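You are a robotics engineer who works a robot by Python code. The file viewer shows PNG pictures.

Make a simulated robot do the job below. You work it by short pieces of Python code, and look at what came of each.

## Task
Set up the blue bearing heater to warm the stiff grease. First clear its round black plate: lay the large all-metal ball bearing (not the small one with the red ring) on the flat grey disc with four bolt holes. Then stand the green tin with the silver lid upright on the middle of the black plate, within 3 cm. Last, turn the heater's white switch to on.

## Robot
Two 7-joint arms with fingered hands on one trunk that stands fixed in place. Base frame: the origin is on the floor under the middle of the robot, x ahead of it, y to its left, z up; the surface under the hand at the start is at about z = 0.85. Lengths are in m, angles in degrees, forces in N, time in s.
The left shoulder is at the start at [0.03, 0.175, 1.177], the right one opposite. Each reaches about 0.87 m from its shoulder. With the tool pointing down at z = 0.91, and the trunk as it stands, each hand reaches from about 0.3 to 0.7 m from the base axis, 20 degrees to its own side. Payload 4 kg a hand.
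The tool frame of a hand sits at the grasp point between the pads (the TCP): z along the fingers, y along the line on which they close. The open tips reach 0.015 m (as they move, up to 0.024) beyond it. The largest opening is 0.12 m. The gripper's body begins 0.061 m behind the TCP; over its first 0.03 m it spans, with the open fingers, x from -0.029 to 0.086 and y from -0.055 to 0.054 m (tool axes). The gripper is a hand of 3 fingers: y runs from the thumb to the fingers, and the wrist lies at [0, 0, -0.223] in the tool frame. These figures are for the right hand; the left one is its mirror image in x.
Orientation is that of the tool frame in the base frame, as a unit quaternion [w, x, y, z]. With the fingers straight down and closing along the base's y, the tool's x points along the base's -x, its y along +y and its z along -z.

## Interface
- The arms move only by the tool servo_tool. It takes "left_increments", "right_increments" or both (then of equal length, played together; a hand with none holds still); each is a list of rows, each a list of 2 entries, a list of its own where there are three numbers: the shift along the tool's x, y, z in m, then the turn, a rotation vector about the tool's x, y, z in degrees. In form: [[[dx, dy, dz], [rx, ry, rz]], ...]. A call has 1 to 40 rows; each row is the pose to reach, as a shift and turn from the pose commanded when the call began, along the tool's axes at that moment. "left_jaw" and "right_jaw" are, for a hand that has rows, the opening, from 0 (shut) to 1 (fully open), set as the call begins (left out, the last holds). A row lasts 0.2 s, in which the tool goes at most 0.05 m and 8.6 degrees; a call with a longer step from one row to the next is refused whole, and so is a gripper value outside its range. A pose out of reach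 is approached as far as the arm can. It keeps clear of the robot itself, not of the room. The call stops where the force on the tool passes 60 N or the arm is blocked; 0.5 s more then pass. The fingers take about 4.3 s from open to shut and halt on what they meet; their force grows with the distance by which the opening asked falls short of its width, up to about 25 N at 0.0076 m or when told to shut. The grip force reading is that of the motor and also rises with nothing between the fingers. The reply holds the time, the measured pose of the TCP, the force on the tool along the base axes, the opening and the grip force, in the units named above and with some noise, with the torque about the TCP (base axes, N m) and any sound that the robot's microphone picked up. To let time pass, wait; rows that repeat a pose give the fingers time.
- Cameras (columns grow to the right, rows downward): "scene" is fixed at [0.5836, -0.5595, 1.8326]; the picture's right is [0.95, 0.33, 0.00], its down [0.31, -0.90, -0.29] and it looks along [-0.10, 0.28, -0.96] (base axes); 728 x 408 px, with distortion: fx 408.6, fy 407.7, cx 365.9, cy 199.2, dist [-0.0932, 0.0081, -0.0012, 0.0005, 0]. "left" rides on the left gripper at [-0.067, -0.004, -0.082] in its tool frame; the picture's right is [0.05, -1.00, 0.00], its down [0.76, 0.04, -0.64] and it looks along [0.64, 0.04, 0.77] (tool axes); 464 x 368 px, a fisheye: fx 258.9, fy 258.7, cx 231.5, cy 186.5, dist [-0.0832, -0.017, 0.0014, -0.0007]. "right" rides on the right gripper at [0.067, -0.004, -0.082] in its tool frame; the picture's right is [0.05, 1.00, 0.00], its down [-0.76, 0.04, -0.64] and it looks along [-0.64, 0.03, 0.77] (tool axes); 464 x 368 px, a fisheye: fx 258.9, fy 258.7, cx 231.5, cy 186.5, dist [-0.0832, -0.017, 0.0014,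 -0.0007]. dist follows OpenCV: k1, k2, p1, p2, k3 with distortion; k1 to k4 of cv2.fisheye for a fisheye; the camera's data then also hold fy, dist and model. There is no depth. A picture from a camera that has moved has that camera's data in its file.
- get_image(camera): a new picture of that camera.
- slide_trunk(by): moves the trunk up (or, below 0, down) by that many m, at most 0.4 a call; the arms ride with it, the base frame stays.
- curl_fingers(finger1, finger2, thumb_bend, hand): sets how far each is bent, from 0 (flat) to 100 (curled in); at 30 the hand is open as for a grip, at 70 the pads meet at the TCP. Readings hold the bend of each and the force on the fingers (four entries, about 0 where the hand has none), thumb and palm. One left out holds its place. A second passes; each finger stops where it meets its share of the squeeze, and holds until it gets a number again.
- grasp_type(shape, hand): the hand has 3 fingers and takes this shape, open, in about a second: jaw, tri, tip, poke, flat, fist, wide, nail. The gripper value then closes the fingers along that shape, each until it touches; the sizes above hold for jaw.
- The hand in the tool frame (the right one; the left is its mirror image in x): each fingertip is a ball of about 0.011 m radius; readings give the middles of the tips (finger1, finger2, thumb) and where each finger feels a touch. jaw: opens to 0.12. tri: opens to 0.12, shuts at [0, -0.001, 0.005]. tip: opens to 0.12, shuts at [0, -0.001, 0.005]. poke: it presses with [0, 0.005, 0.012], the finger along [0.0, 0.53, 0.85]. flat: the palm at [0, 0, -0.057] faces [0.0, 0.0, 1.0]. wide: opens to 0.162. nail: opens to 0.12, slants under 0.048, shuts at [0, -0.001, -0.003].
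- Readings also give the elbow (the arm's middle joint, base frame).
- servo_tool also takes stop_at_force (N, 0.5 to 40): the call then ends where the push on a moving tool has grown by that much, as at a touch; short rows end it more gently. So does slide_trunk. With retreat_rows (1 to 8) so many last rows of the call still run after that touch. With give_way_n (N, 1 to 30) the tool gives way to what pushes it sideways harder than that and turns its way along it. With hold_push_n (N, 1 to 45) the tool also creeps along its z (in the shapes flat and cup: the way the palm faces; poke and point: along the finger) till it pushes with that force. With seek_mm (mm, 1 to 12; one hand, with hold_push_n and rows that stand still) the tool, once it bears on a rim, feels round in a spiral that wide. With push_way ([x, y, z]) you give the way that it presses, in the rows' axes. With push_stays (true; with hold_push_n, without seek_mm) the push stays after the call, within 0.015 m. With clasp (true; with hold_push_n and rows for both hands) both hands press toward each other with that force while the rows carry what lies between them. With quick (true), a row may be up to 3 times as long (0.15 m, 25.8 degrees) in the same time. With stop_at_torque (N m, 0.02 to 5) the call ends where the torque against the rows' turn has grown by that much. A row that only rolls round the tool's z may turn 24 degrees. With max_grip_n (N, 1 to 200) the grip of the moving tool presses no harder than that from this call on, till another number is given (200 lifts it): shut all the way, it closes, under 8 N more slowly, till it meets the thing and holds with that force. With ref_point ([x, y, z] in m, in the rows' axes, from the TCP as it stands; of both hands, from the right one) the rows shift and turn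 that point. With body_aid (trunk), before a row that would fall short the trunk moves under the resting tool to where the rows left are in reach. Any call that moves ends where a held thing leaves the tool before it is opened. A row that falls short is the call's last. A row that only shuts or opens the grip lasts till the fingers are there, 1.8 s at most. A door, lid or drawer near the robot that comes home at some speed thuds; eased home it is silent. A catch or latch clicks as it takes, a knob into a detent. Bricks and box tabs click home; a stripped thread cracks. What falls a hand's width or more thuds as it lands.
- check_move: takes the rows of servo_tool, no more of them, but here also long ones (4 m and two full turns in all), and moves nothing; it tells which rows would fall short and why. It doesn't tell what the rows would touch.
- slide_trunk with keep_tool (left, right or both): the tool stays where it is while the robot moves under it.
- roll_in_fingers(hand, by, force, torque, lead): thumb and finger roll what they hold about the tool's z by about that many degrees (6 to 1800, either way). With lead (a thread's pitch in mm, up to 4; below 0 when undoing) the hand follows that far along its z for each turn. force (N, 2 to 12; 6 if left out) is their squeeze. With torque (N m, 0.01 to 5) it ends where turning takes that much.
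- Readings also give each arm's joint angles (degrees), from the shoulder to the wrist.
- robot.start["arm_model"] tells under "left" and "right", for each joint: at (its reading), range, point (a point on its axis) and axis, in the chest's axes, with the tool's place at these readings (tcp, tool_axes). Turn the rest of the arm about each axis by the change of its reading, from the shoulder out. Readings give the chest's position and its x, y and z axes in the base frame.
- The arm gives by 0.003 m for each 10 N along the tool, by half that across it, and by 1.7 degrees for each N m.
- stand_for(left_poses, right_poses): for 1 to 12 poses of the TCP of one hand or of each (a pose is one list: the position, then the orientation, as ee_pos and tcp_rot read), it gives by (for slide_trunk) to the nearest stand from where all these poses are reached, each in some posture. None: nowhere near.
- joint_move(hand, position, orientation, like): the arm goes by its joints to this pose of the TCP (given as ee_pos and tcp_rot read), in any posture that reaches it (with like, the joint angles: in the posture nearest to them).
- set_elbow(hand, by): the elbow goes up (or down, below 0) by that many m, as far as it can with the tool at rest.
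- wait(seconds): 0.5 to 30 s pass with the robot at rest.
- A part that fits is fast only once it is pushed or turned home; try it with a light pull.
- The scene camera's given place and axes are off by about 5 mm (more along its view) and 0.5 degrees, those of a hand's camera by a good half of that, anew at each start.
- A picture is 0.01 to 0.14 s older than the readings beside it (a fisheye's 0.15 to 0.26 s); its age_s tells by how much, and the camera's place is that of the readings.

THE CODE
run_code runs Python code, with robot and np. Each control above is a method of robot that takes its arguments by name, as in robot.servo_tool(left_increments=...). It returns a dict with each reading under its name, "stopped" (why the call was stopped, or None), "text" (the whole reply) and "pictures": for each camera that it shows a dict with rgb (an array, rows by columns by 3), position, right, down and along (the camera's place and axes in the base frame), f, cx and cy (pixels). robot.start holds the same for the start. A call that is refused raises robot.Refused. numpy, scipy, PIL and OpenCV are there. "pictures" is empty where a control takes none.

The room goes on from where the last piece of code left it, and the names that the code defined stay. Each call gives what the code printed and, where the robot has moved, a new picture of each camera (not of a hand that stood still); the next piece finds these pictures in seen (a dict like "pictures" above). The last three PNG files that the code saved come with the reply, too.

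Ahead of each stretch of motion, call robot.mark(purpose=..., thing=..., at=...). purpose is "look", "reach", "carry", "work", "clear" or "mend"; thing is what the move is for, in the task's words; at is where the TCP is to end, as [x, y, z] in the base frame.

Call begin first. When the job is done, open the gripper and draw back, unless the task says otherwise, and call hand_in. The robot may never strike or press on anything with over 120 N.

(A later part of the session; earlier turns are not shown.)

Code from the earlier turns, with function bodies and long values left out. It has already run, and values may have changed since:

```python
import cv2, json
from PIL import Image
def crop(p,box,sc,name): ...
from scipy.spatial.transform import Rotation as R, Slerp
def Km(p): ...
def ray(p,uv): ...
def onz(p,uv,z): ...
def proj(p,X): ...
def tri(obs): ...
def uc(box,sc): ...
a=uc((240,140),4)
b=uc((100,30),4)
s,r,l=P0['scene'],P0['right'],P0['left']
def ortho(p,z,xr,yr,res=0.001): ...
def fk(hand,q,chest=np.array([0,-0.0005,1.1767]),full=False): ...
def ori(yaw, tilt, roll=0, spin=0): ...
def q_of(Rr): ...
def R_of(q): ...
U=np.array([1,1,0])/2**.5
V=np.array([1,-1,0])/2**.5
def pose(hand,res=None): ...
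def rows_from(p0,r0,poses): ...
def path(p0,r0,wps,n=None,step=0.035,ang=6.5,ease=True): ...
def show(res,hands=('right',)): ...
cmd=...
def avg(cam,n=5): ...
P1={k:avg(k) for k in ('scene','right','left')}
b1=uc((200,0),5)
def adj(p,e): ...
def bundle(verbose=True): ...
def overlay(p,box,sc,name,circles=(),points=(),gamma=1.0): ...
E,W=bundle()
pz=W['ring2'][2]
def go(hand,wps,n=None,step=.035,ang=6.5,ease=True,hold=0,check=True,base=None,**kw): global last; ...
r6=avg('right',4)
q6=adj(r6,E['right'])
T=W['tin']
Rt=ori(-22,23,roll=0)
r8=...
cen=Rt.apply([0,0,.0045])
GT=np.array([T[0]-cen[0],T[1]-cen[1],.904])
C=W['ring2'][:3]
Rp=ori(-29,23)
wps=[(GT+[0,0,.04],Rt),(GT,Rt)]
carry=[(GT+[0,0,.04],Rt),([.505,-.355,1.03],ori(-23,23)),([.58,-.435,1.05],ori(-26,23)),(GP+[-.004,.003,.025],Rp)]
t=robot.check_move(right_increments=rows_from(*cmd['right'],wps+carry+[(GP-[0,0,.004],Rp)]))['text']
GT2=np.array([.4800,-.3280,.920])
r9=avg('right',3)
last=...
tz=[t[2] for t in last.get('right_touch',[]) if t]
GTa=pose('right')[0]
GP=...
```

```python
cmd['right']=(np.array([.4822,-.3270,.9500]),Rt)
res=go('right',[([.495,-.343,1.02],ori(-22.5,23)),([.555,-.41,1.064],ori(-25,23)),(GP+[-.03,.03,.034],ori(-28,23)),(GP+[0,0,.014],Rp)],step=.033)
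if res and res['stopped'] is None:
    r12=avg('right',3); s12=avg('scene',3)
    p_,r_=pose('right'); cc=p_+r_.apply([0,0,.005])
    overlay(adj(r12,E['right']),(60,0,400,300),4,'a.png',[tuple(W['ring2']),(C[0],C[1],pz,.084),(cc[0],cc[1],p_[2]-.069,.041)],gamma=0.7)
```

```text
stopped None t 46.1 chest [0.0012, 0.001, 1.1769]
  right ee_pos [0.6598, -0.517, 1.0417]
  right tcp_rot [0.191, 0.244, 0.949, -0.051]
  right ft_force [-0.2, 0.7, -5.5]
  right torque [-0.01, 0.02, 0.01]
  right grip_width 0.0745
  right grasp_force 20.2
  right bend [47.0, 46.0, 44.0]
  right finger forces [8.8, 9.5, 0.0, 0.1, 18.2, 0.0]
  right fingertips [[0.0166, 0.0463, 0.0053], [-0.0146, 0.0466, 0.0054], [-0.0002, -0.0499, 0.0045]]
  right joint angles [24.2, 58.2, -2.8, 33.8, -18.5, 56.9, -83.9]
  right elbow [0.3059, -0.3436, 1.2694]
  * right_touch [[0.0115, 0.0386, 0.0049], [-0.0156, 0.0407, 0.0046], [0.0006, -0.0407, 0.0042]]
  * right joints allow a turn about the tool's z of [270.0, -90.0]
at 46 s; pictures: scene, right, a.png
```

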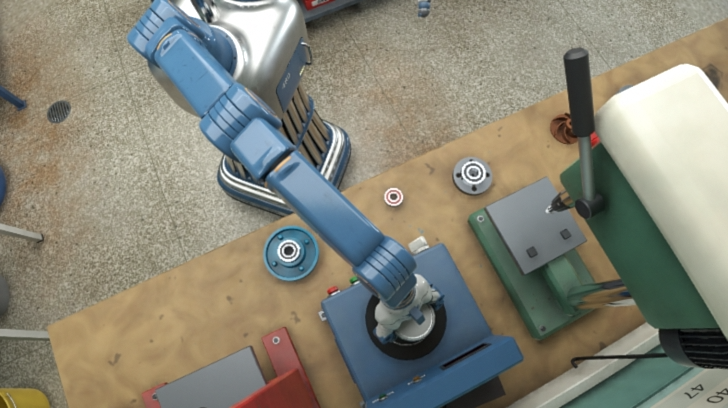

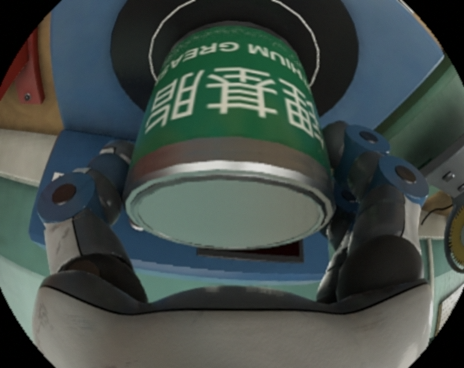

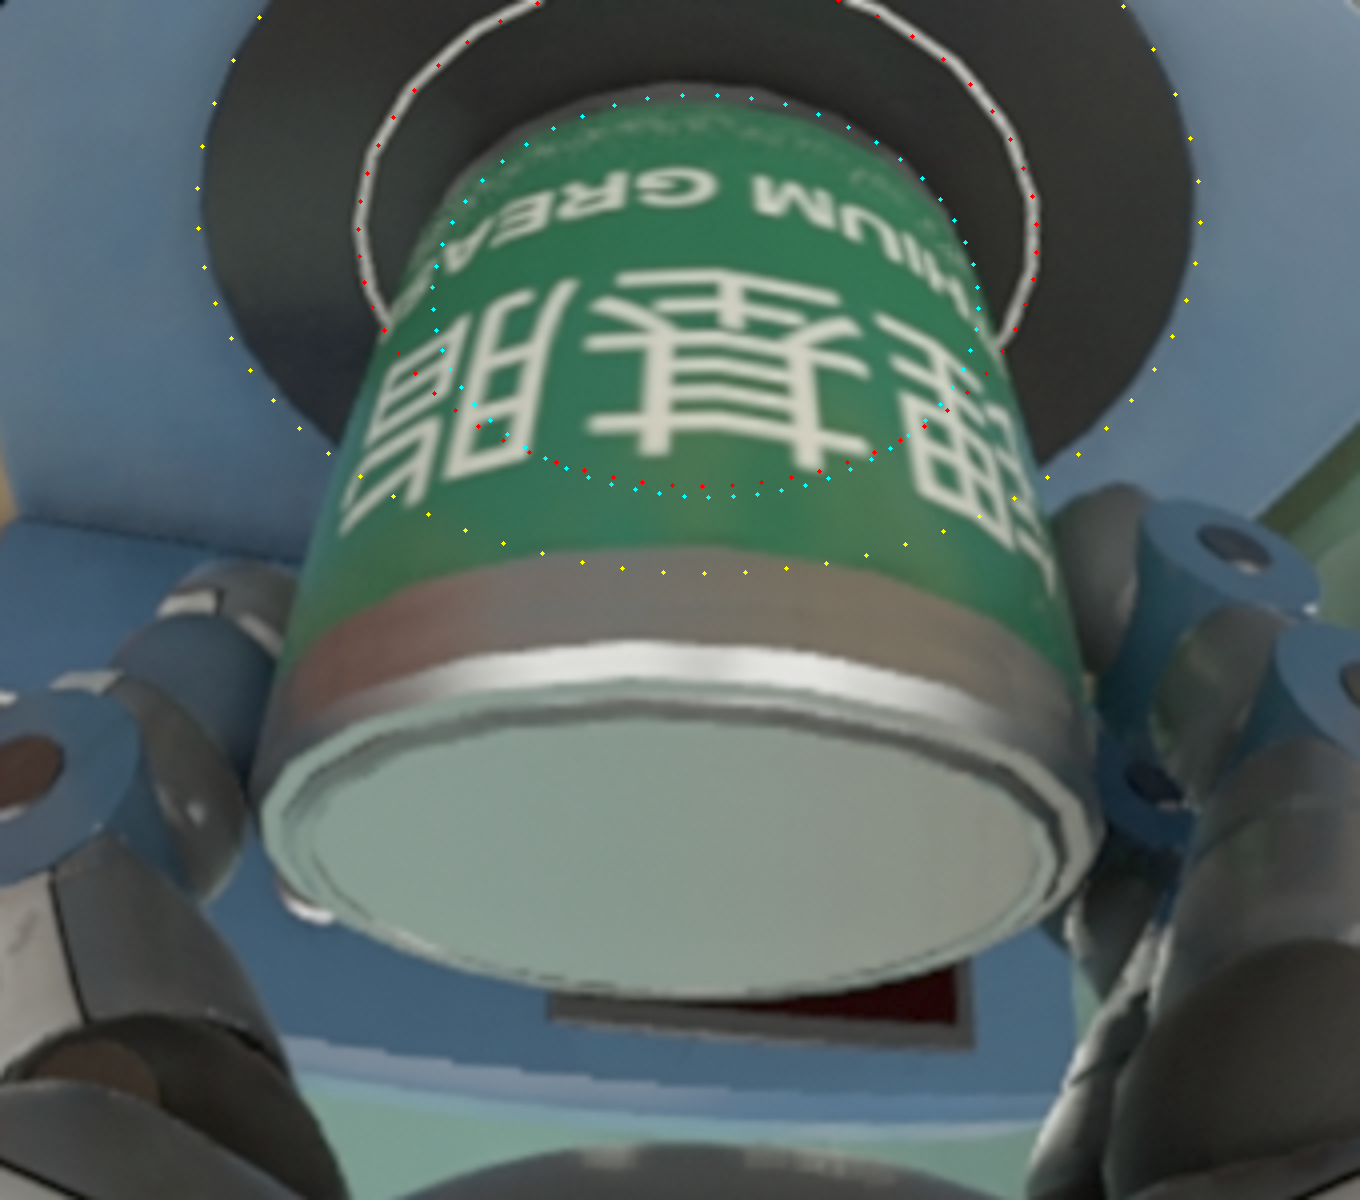

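```python
go('right',[(GP+[-.0005,-.0005,-.003],Rp)],n=5,ease=False,stop_at_force=6.0)
if last['right_ft_force'][2]>-3.5 or last['right_ee_pos'][2]<1.0295:
    robot.mark(purpose='clear',thing='green tin with the silver lid',at=list(last['right_ee_pos']))
    last=robot.servo_tool(right_increments=[[[0,0,0],[0,0,0]]],right_jaw=0.9); show(last)
crop(r8,(215,140,295,225),12,'a.png')
crop(r6,(365,45,445,125),12,'b.png')
crop(s12,(400,228,440,268),24,'c.png')
```

```text
stopped None t 47.3 chest [0.0005, 0.0014, 1.1769]
  right ee_pos [0.659, -0.5183, 1.0287]
  right tcp_rot [0.193, 0.244, 0.949, -0.05]
  right ft_force [1.0, -0.1, 0.0]
  right torque [0.07, 0.04, 0.04]
  right grip_width 0.0744
  right grasp_force 20.2
  right bend [47.0, 46.0, 44.0]
  right finger forces [10.2, 9.3, 0.0, 0.0, 18.8, 0.0]
  right fingertips [[0.0149, 0.0457, 0.0058], [-0.0158, 0.047, 0.0052], [-0.0002, -0.0499, 0.0045]]
  right joint angles [24.6, 58.7, -2.9, 35.4, -18.6, 54.4, -83.5]
  right elbow [0.3031, -0.3424, 1.2648]
  * right_touch [[0.0123, 0.0392, 0.0059], [-0.0143, 0.0391, 0.0047], [0.0, -0.0405, 0.0038]]
  * right joints allow a turn about the tool's z of [270.0, -90.0]
stopped None t 49.6 chest [0.0006, 0.0013, 1.1769]
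  right ee_pos [0.6586, -0.5171, 1.0281]
  right tcp_rot [0.193, 0.244, 0.949, -0.051]
  right ft_force [-0.3, 0.4, -0.7]
  right torque [0.04, -0.02, -0.02]
  right grip_width 0.109
  right grasp_force 0.0
  right bend [34.0, 34.0, 34.0]
  right finger forces [0.1, 0.0, 0.0, 0.0, 0.1, 0.0]
  right fingertips [[0.0151, 0.0646, 0.0052], [-0.0146, 0.0642, 0.0051], [0.001, -0.0659, 0.005]]
  right joint angles [24.5, 58.4, -3.0, 35.9, -18.7, 54.4, -83.4]
  right elbow [0.3048, -0.3461, 1.2691]
  * left_mean force [-0.2, 0.06, -0.06]
  * right_mean force [-0.26, -0.04, -0.91]
  * right joints allow a turn about the tool's z of [270.0, -90.0]
at 50 s; pictures: scene, right, a.png, b.png, c.png
```

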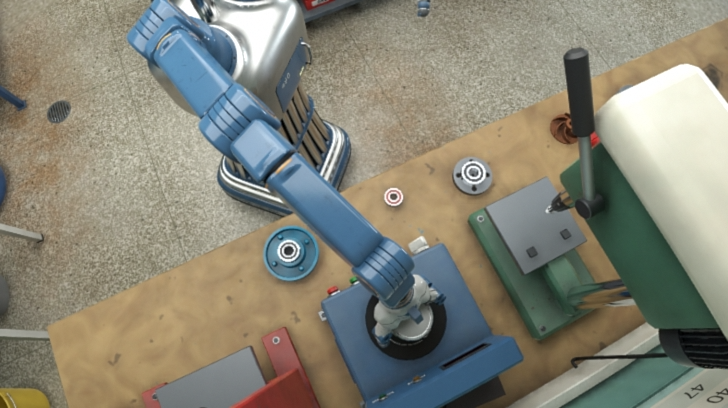

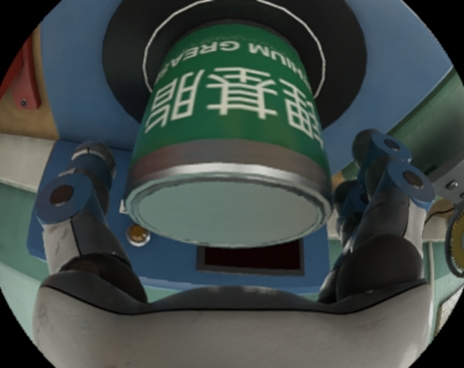

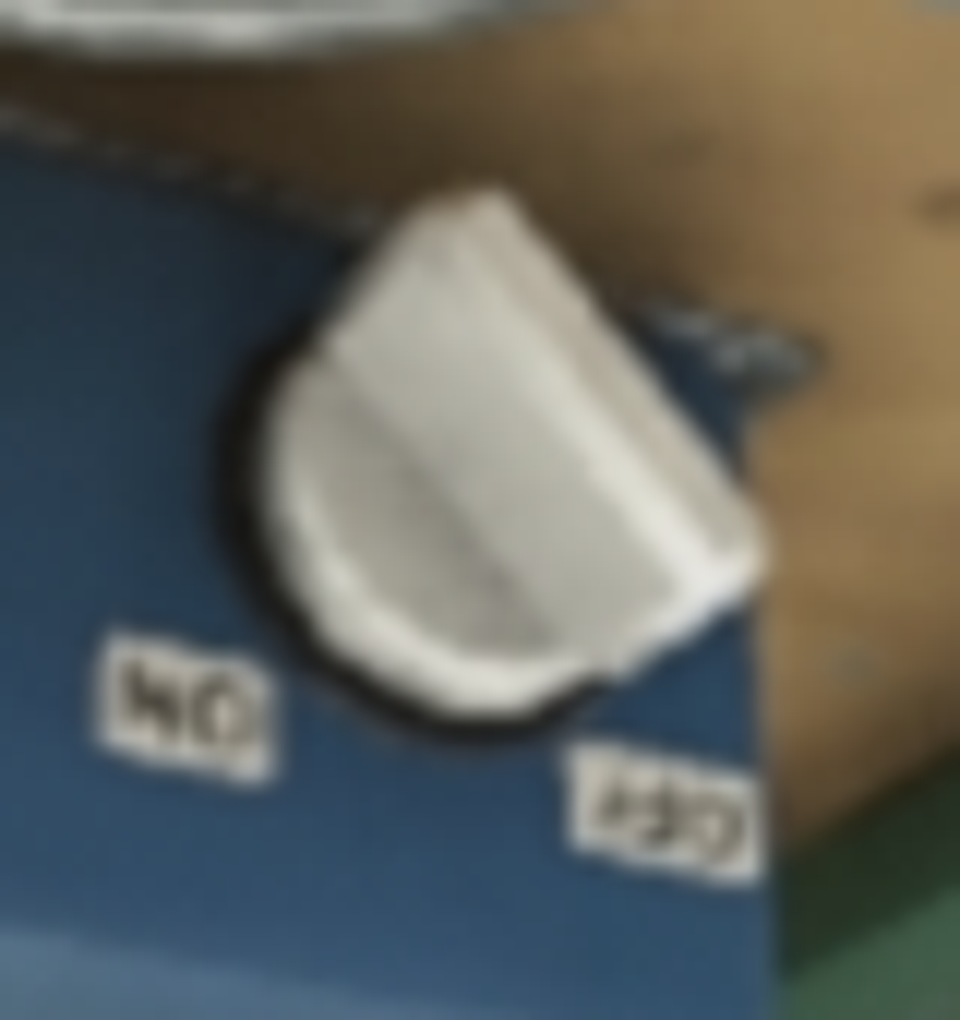

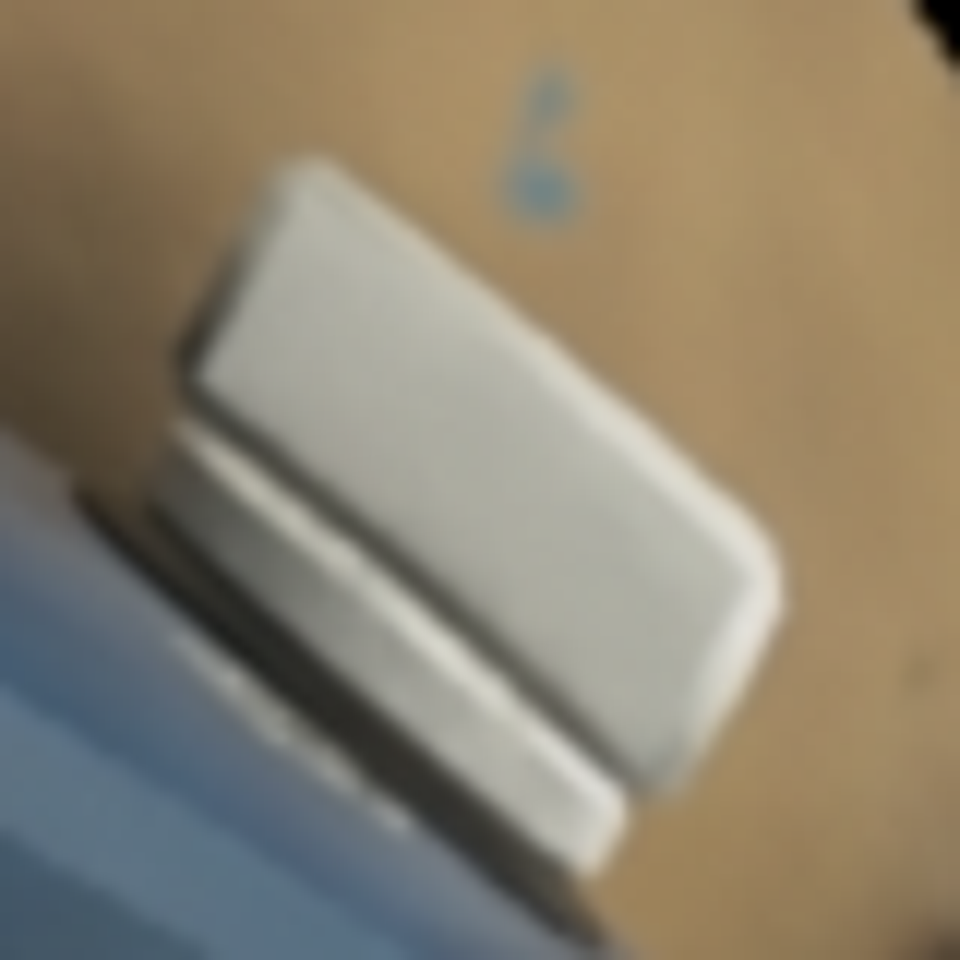

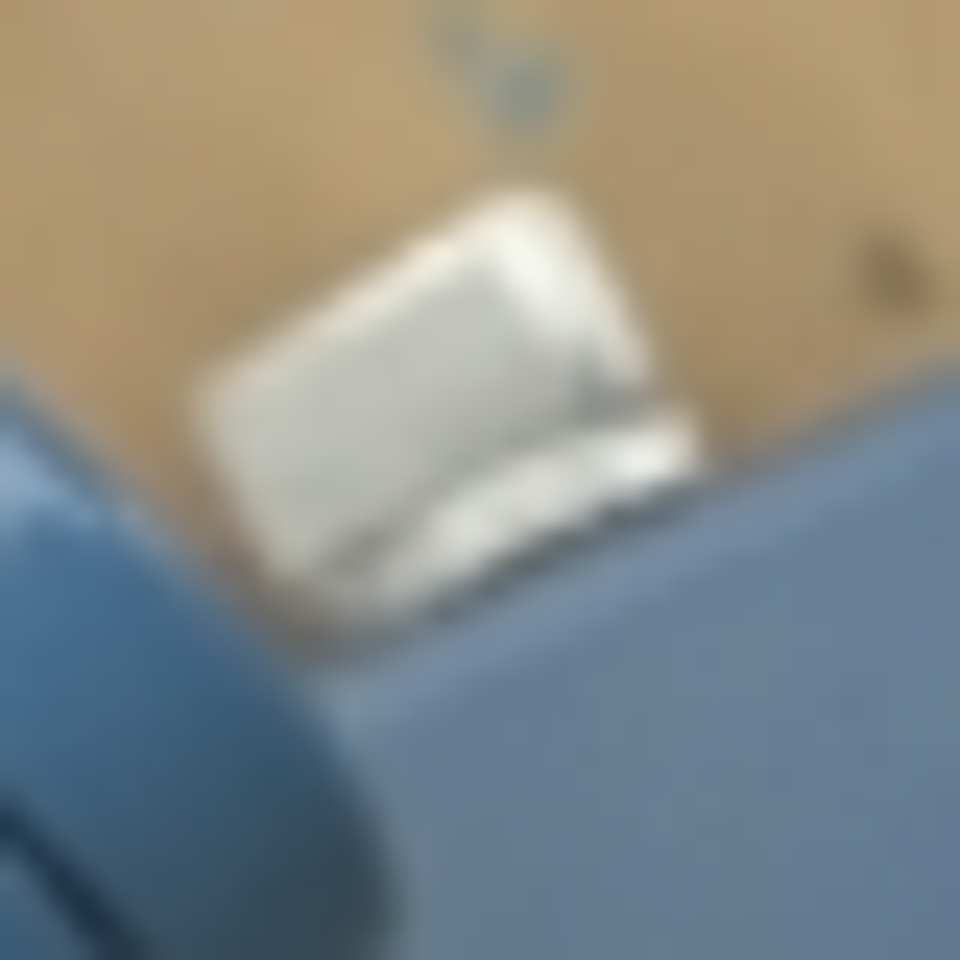

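```python
a2=uc((215,140),12); b2=uc((365,45),12); c2=uc((400,228),24); a3=uc((80,20),4); a4=uc((60,20),4)
q8=adj(r8,E['right']); q9=adj(r9,E['right']); qs=adj(s12,E['scene']); ql=adj(P1['left'],E['left']); q0=adj(r,E['right'])
def uvz(X): X=np.array(X); return np.array([X@U,X@V,X[2]]).round(4)
def xyz(u,v,z): return u*U+v*V+np.array([0,0,z])
for nm,obs in {
 'bar up front':[(q8,a2(735,565)),(q6,b2(770,565)),(qs,c2(525,200))],
 'bar low front':[(q8,a2(475,205)),(q6,b2(310,160)),(qs,c2(205,390)),(ql,b1(806,318))],
 'ON':[(q8,a2(188,705)),(ql,b1(831,224)),(q0,b(599,777)),(q9,a4(677,961)),(q6,b2(290,740))],
 'OFF':[(q8,a2(665,812)),(ql,b1(734,196)),(q0,b(660,823)),(q9,a4(850,977))],
 '90':[(q8,a3(377,703)),(ql,b1(943,246)),(q0,b(518,735)),(q9,a4(427,968))],
 '110':[(q8,a3(275,632)),(ql,b1(979,279)),(q0,b(476,678)),(q9,a4(310,896))],
 '70':[(q8,a3(482,683)),(ql,b1(889,247)),(q0,b(555,741)),(q9,a4(543,935))],
 }.items():
    X,e=tri(obs); print(nm,X,uvz(X),e)
for uv in (a(340,640),a(800,416)): print(uvz(onz(qs,uv,.947)))
def front(p,v,ur=(.27,.05),zr=(.96,.845),res=.0002):
    us=np.arange(ur[0],ur[1],-res); zs=np.arange(zr[0],zr[1],-res)
    Z,Uu=np.meshgrid(zs,us,indexing='ij')
    X=Uu.reshape(-1,1)*U+v*V+Z.reshape(-1,1)*np.array([0,0,1.])
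    uv=proj(p,X).reshape(Z.shape+(2,)).astype(np.float32)
    im=cv2.remap(np.asarray(p['rgb']).astype(np.uint8),uv[...,0],uv[...,1],cv2.INTER_CUBIC)
    for u in np.arange(ur[0],ur[1],-.01):
        x=int(round((ur[0]-u)/res)); cv2.line(im,(x,0),(x,im.shape[0]),(255,255,0),1); cv2.putText(im,'%.2f'%u,(x,12),0,.4,(255,255,0),1)
    for z in np.arange(zr[0],zr[1],-.01):
        y=int(round((zr[0]-z)/res)); cv2.line(im,(0,y),(im.shape[1],y),(255,255,0),1); cv2.putText(im,'%.2f'%z,(0,y),0,.4,(255,255,0),1)
    return im
Image.fromarray(np.vstack([front(q8,.727),front(q8,.692)])).save('a.png')
```

```text
bar up front [ 0.642  -0.3324  0.9128] [0.2189 0.689  0.9128] [0.0013, 0.0007, 0.001]
bar low front [ 0.6205 -0.3528  0.883 ] [0.1893 0.6882 0.883 ] [0.0007, 0.0004, 0.0002, 0.001]
ON [ 0.6374 -0.3854  0.9228] [0.1782 0.7232 0.9228] [0.0011, 0.0013, 0.0005, 0.001, 0.0002]
OFF [ 0.6748 -0.3475  0.9234] [0.2314 0.7229 0.9234] [0.001, 0.0019, 0.0005, 0.0011]
90 [ 0.5927 -0.4307  0.9338] [0.1146 0.7237 0.9338] [0.0017, 0.0013, 0.0023, 0.0012]
110 [ 0.5706 -0.4514  0.9206] [0.0843 0.7227 0.9206] [0.0014, 0.0009, 0.0007, 0.0008]
70 [ 0.6125 -0.4108  0.9204] [0.1426 0.7236 0.9204] [0.0008, 0.0004, 0.0006, 0.0006]
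[-0.0375  0.7266  0.947 ]
[0.2405 0.7267 0.947 ]
at 50 s; pictures: a.png
```

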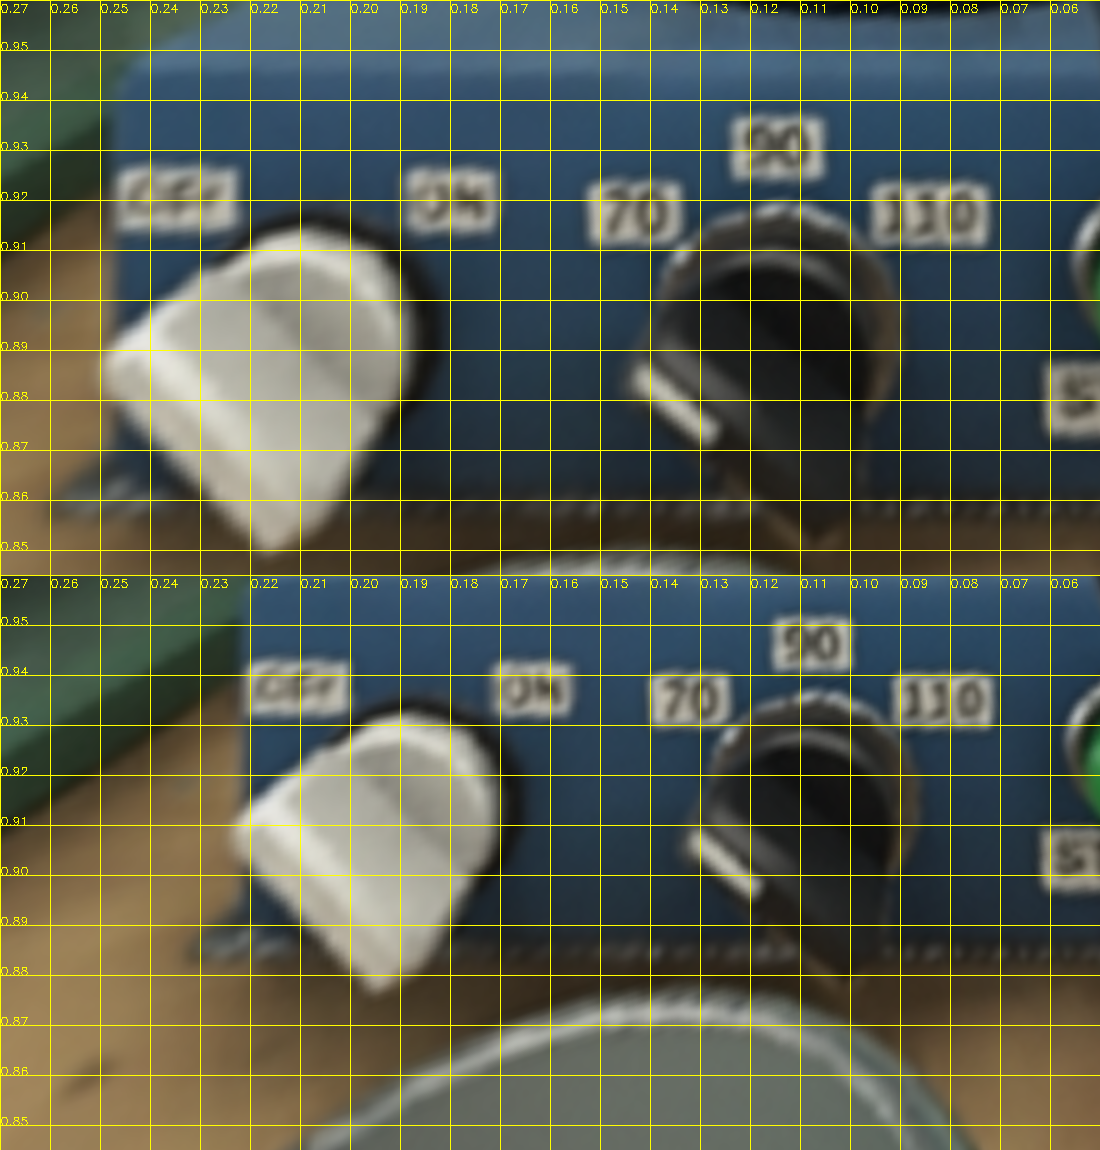

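```python
for nm,obs in {'bar base up':[(q8,a2(600,660)),(q6,b2(660,785)),(qs,c2(620,400))],'bar base low':[(q8,a2(325,350)),(q6,b2(190,385)),(qs,c2(290,580))]}.items():
    X,e=tri(obs); print(nm,uvz(X),e)
def tool_pt(uv,x):
    p=dict(r); p.update(position=np.array([.067,-.004,-.082]),right=np.array([.05,1,0]),down=np.array([-.76,.04,-.64]),along=np.array([-.64,.03,.77]))
    o,d=ray(adj(p,E['right']),uv); return (o+d*(x-o[0])/d[0]).round(4)
print('finger joints open',tool_pt((407,176),.025),tool_pt((393,143),.025),'at .052',tool_pt((393,169),.025),tool_pt((416,175),.025),tool_pt((346,132),.025),'thumb',tool_pt((73,189),.011),tool_pt((47,200),.011))
K=dict(u=.2045,z=.897)
def sw(th,al=22,be=6,back=0,vf=.699):
    Rr=R.from_rotvec(V*np.radians(th))*ori(-45+be,90-al)
    vc=vf-.015*np.sin(np.radians(al))+.016*np.sin(np.radians(be))
    return xyz(K['u'],vc,K['z'])-Rr.apply([0,-.001,.005+back]),Rr
cmd['left']=pose('left'); cmd['right']=pose('right')
pR=cmd['right'][0]
Rw=[(pR+[-.014,.008,.05],Rp),([.56,-.50,1.15],ori(-29,18)),([.43,-.50,1.20],ori(-25,8))]
for dz in (0,.05,.08,.12,.16):
    up=np.array([0,0,dz])
    Lw=[([.54,-.10,1.10],R.from_rotvec(V*np.radians(-20))*ori(-42,62))]+[(p+up,q) for p,q in [sw(-45,back=.07),sw(-45),sw(-15,be=4),sw(15,be=2),sw(50,be=0)]]
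    RR=Rw+[Rw[-1]]*(len(Lw)-2); LL=[cmd['left']]+Lw
    print(dz,robot.check_move(right_increments=rows_from(*cmd['right'],RR),left_increments=rows_from(*cmd['left'],LL))['text'])
```

```text
bar base up [0.2176 0.7099 0.9144] [0.0017, 0.0013, 0.0011]
bar base low [0.1861 0.7095 0.8876] [0.0007, 0.0005, 0.001]
finger joints open [ 0.025   0.0621 -0.026 ] [ 0.025   0.0699 -0.0015] at .052 [ 0.025   0.0564 -0.0225] [ 0.025   0.0688 -0.0247] [0.025  0.0448 0.0015] thumb [ 0.011  -0.0609 -0.0239] [ 0.011  -0.0716 -0.031 ]
0 every row is in reach
left fingertips at the last pose, as now bent (base frame): [[0.663, -0.325, 0.962], [0.67, -0.302, 0.944], [0.6, -0.378, 0.844]]
right fingertips at the last pose, as now bent (base frame): [[0.445, -0.437, 1.189], [0.472, -0.449, 1.193], [0.403, -0.561, 1.192]]
0.05 every row is in reach
left fingertips at the last pose, as now bent (base frame): [[0.663, -0.325, 1.012], [0.67, -0.302, 0.994], [0.6, -0.377, 0.894]]
right fingertips at the last pose, as now bent (base frame): [[0.445, -0.437, 1.189], [0.472, -0.449, 1.193], [0.403, -0.561, 1.192]]
0.08 every row is in reach
left fingertips at the last pose, as now bent (base frame): [[0.663, -0.325, 1.042], [0.67, -0.302, 1.024], [0.6, -0.377, 0.924]]
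right fingertips at the last pose, as now bent (base frame): [[0.445, -0.437, 1.189], [0.472, -0.449, 1.193], [0.403, -0.561, 1.192]]
0.12 every row is in reach
left fingertips at the last pose, as now bent (base frame): [[0.663, -0.325, 1.082], [0.67, -0.302, 1.064], [0.6, -0.377, 0.964]]
right fingertips at the last pose, as now bent (base frame): [[0.445, -0.437, 1.189], [0.472, -0.449, 1.193], [0.403, -0.561, 1.192]]
0.16 every row is in reach
left fingertips at the last pose, as now bent (base frame): [[0.663, -0.325, 1.122], [0.67, -0.302, 1.104], [0.6, -0.377, 1.004]]
right fingertips at the last pose, as now bent (base frame): [[0.445, -0.437, 1.189], [0.472, -0.449, 1.193], [0.403, -0.561, 1.192]]
at 50 s; pictures: scene
```

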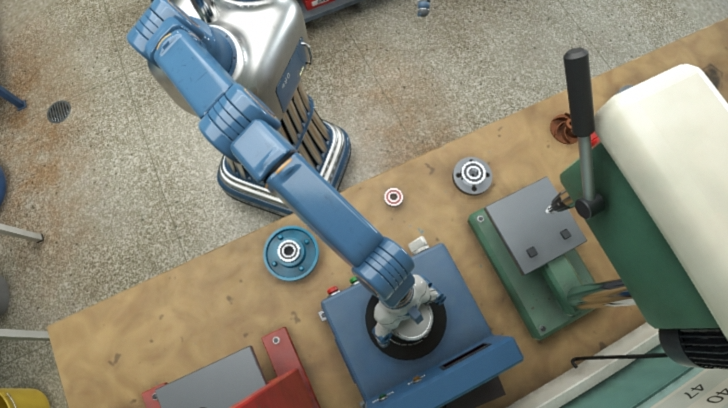

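```python
hp={'fing joint':[.027,.061,-.024],'thumb joint':[.012,-.062,-.026],'palmL':[.032,.054,-.061],'palmR':[.032,-.054,-.061],'block':[.055,0,-.13]}
sh=np.array([.03,.175,1.177])
def beta(th): return np.interp(th,[-28,45],[3,-4])
for th in (-28,-10,10,30,45,50):
    p_,r_=sw(th,20,beta(th))
    w=p_+r_.apply([0,0,-.223])
    print(th,'wrist',w.round(3),np.linalg.norm(w-sh).round(3),{k:round(float((p_+r_.apply(v))[2]-.8505),4) for k,v in hp.items()},[float(uvz(p_+r_.apply(t))[1]) for t in ([-.015,.016,.005],[.015,.016,.005],[0,-.017,.003])])
pre=sw(-28,20,3,back=.06); print(pre[0],np.linalg.norm(pre[0]+pre[1].apply([0,0,-.223])-sh))
N=22
PR=path(*cmd['right'],Rw,n=14); PR+=[PR[-1]]*(N-14)
PL=[cmd['left']]*3+path(*cmd['left'],[([.55,-.08,1.07],R.from_rotvec(V*np.radians(-14))*ori(-42,63)),(pre[0]+[-.025,.06,.04],pre[1]),pre],n=N-3)
rowsR=rows_from(*cmd['right'],PR); rowsL=rows_from(*cmd['left'],PL)
print(robot.check_move(right_increments=rowsR,left_increments=rowsL)['text'])
print(np.linalg.norm(np.diff([p for p,_ in PL],axis=0),axis=1).round(3),np.linalg.norm(np.diff([p for p,_ in PR],axis=0),axis=1).round(3))
print([p.round(3).tolist() for p,_ in PR[:6]])
```

```text
-28 wrist [ 0.504 -0.176  0.971] 0.625 {'fing joint': 0.0047, 'thumb joint': 0.0753, 'palmL': 0.0159, 'palmR': 0.0665, 'block': 0.0447} [0.6989, 0.6887, 0.6937]
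-10 wrist [ 0.491 -0.188  0.974] 0.621 {'fing joint': 0.0207, 'thumb joint': 0.0566, 'palmL': 0.0299, 'palmR': 0.0486, 'block': 0.0415} [0.699, 0.6887, 0.6927]
10 wrist [ 0.476 -0.202  0.974] 0.618 {'fing joint': 0.0421, 'thumb joint': 0.0353, 'palmL': 0.0488, 'palmR': 0.0301, 'block': 0.0415} [0.699, 0.6888, 0.6916]
30 wrist [ 0.462 -0.215  0.97 ] 0.618 {'fing joint': 0.0649, 'thumb joint': 0.0162, 'palmL': 0.0691, 'palmR': 0.0152, 'block': 0.0455} [0.699, 0.6888, 0.6906]
45 wrist [ 0.452 -0.225  0.963] 0.62 {'fing joint': 0.0811, 'thumb joint': 0.0046, 'palmL': 0.0836, 'palmR': 0.0074, 'block': 0.0505} [0.6991, 0.6888, 0.6898]
50 wrist [ 0.448 -0.229  0.959] 0.621 {'fing joint': 0.0859, 'thumb joint': 0.0012, 'palmL': 0.0876, 'palmR': 0.0051, 'block': 0.0515} [0.6991, 0.6888, 0.6898]
[ 0.59867523 -0.29745311  0.917661  ] 0.5669463476072275
every row is in reach
left fingertips at the last pose, as now bent (base frame): [[0.651, -0.254, 0.896], [0.634, -0.256, 0.871], [0.557, -0.347, 0.951]]
right fingertips at the last pose, as now bent (base frame): [[0.445, -0.437, 1.189], [0.472, -0.449, 1.193], [0.403, -0.561, 1.192]]
[0.    0.    0.016 0.019 0.021 0.024 0.026 0.028 0.03  0.031 0.032 0.032
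 0.032 0.031 0.03  0.028 0.026 0.024 0.021 0.019 0.016] [0.017 0.019 0.021 0.025 0.028 0.029 0.026 0.026 0.025 0.023 0.02  0.018
 0.014 0.    0.    0.    0.    0.    0.    0.    0.   ]
[[0.656, -0.515, 1.042], [0.652, -0.512, 1.059], [0.645, -0.509, 1.077], [0.634, -0.507, 1.094], [0.617, -0.504, 1.112], [0.595, -0.502, 1.129]]
at 50 s; pictures: scene
```

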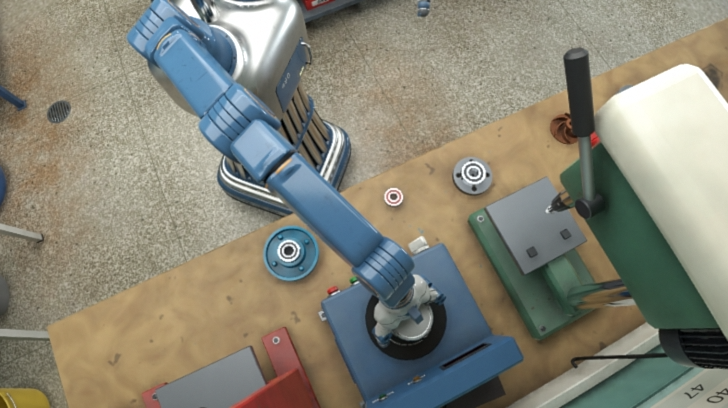

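```python
pre=sw(-26,20,3,back=.055)
PL=[cmd['left']]*3+path(*cmd['left'],[([.55,-.08,1.07],R.from_rotvec(V*np.radians(-14))*ori(-42,63)),(pre[0]+[-.025,.06,.04],pre[1]),pre],n=N-3)
rowsL=rows_from(*cmd['left'],PL)
t=robot.check_move(right_increments=rowsR,left_increments=rowsL)['text']
assert t.startswith('every'),t
robot.mark(purpose='reach',thing="the heater's white switch",at=pre[0].tolist())
last=robot.servo_tool(right_increments=rowsR,left_increments=rowsL,left_jaw=0.25)
show(last,('right','left'))
cmd={'right':PR[-1],'left':PL[-1]}; print(pre[0],q_of(pre[1]))
l2=avg('left',4); s13=avg('scene',3); r13=avg('right',3)
def knob_pts(th):
    d=np.array([-np.sin(np.radians(th)),np.cos(np.radians(th))]); n=np.array([d[1],-d[0]])
    out=[]
    for v in (.688,.7097):
        for sgn in (-1,1):
            for tt in np.linspace(-.022,.022,9):
                q=tt*d+sgn*.005*n; out.append(xyz(K['u']+q[0],v,K['z']+q[1]))
    ring=[xyz(K['u']+.02*np.cos(x),.7105,K['z']+.02*np.sin(x)) for x in np.linspace(0,6.283,30)]
    return [np.array(out),np.array(ring)]
p_,r_=pose('left'); tp=p_+r_.apply(last['left_fingertips'])
overlay(adj(l2,E['left']),(120,0,350,220),5,'a.png',points=knob_pts(-45)+[tp])
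overlay(adj(s13,E['scene']),(330,150,480,370),6,'b.png',[(C[0],C[1],pz+.085,.042)],points=[tp])
```

```text
stopped None t 55.1 chest [0.0006, 0.0012, 1.1769]
  right ee_pos [0.4294, -0.5003, 1.1964]
  right tcp_rot [0.067, 0.22, 0.973, -0.015]
  right ft_force [-0.1, 0.7, -0.4]
  right torque [0.0, 0.0, -0.03]
  right grip_width 0.1094
  right grasp_force 0.1
  right bend [34.0, 34.0, 34.0]
  right finger forces [0.0, 0.1, 0.0, 0.0, 0.1, 0.1]
  right fingertips [[0.0151, 0.0646, 0.0052], [-0.0151, 0.0657, 0.005], [0.001, -0.0659, 0.005]]
  right joint angles [26.9, 14.5, -3.4, 78.6, -16.4, 69.1, -92.6]
  right elbow [0.1351, -0.3343, 1.453]
  left ee_pos [0.5987, -0.3026, 0.9175]
  left tcp_rot [0.448, 0.168, 0.797, -0.37]
  left ft_force [0.3, -0.4, 0.4]
  left torque [-0.03, 0.0, 0.0]
  left grip_width 0.0303
  left grasp_force 0.1
  left bend [60.0, 60.0, 60.0]
  left finger forces [0.1, 0.0, 0.1, 0.0, 0.0, 0.0]
  left fingertips [[-0.015, 0.0264, 0.0033], [0.0145, 0.0254, 0.0042], [0.0002, -0.0273, 0.0025]]
  left joint angles [3.4, 103.9, 56.0, 68.4, -0.8, -20.8, 26.5]
  left elbow [0.349, 0.1281, 1.0857]
  * left joints allow a turn about the tool's z of [360.0, -190.0]
  * right joints allow a turn about the tool's z of [310.0, -80.0]
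[ 0.60110566 -0.30165821  0.91630011] [0.4468064215072438, 0.1681622837305813, 0.7976238235827572, -0.368621355978773]
at 55 s; pictures: scene, right, left, a.png, b.png
```

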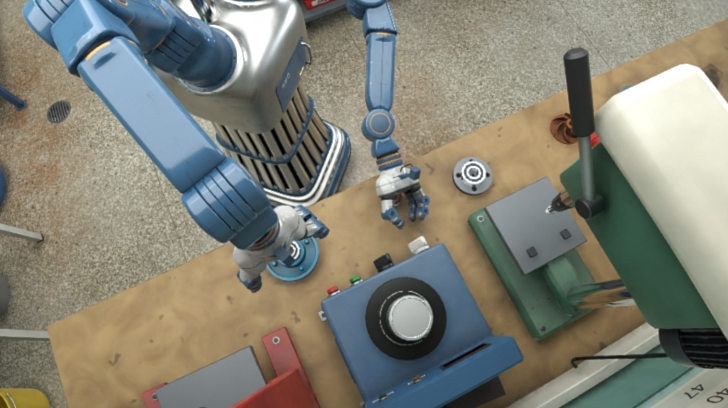

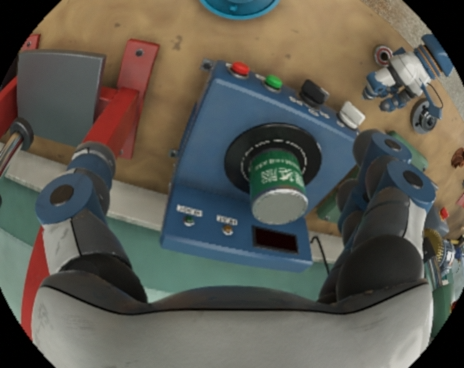

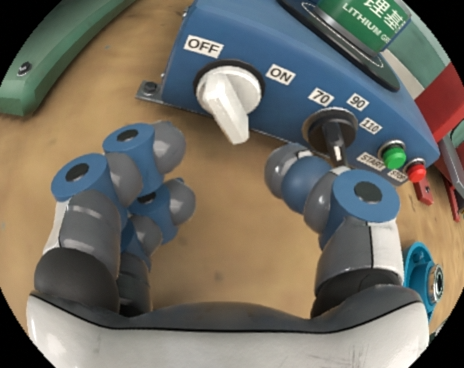

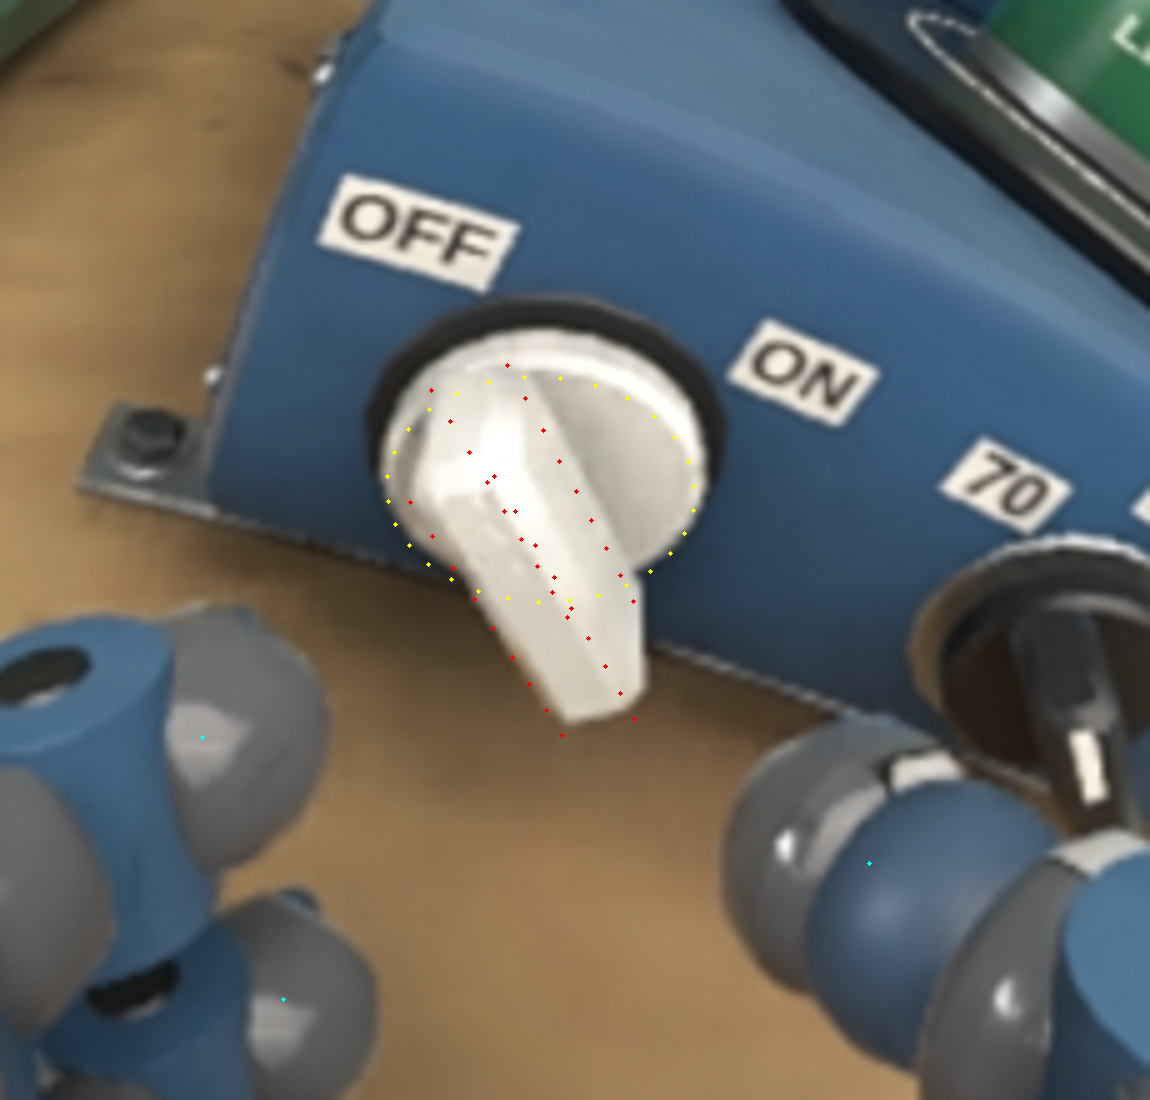

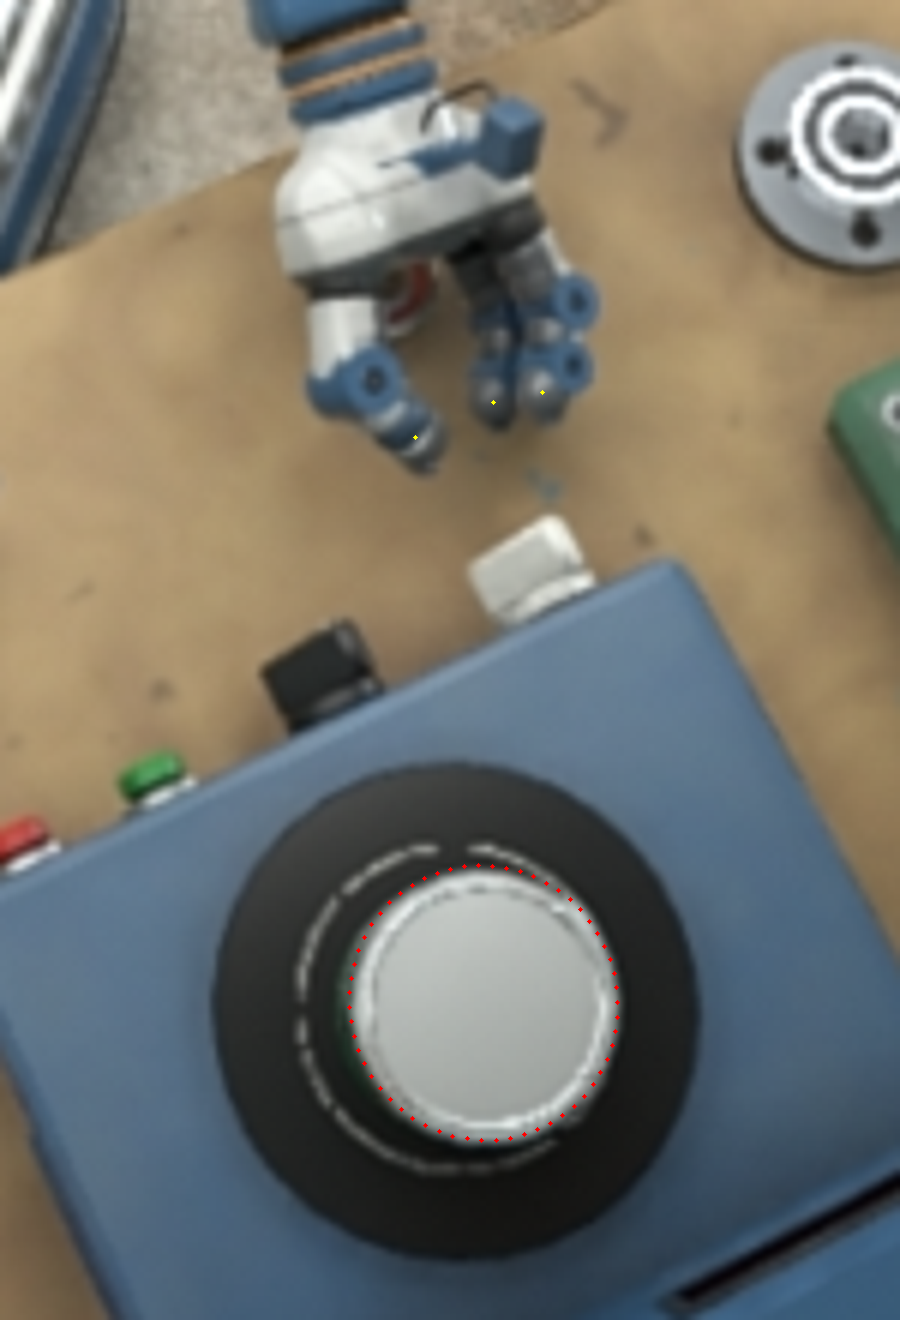

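```python
K=dict(u=.2042,z=.898)
cmd['left']=(np.array([.5990,-.3025,.9173]),pre[1])
Gs=sw(-26,20,3,vf=.700)
robot.mark(purpose='reach',thing="the heater's white switch",at=Gs[0].tolist())
go('left',[Gs],n=10,ease=False,stop_at_force=4.0); print(Gs[0])
l3=avg('left',4)
p_,r_=pose('left'); tp=p_+r_.apply(last['left_fingertips']); print([uvz(x) for x in tp])
overlay(adj(l3,E['left']),(100,40,370,270),5,'a.png',points=knob_pts(-45)+[tp])
overlay(adj(avg('scene',3),E['scene']),(370,190,460,270),12,'b.png',points=[tp])
```

```text
stopped None t 57.8 chest [0.0006, 0.0011, 1.1769]
  left ee_pos [0.6341, -0.3416, 0.8978]
  left tcp_rot [0.448, 0.168, 0.797, -0.369]
  left ft_force [-1.0, 0.3, -1.1]
  left torque [-0.02, 0.0, -0.01]
  left grip_width 0.0303
  left grasp_force 0.0
  left bend [60.0, 60.0, 60.0]
  left finger forces [0.1, 0.0, 0.1, 0.0, 0.0, 0.0]
  left fingertips [[-0.015, 0.0264, 0.0033], [0.0145, 0.0254, 0.0042], [0.0002, -0.0273, 0.0025]]
  left joint angles [-9.1, 111.4, 59.8, 41.3, -1.9, -7.7, 27.6]
  left elbow [0.3234, 0.0529, 1.075]
  * left joints allow a turn about the tool's z of [360.0, -200.0]
[ 0.63398411 -0.34318473  0.89920705]
[array([0.2366, 0.6967, 0.8977]), array([0.223 , 0.6876, 0.8732]), array([0.182 , 0.6936, 0.9088])]
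at 58 s; pictures: scene, left, a.png, b.png
```

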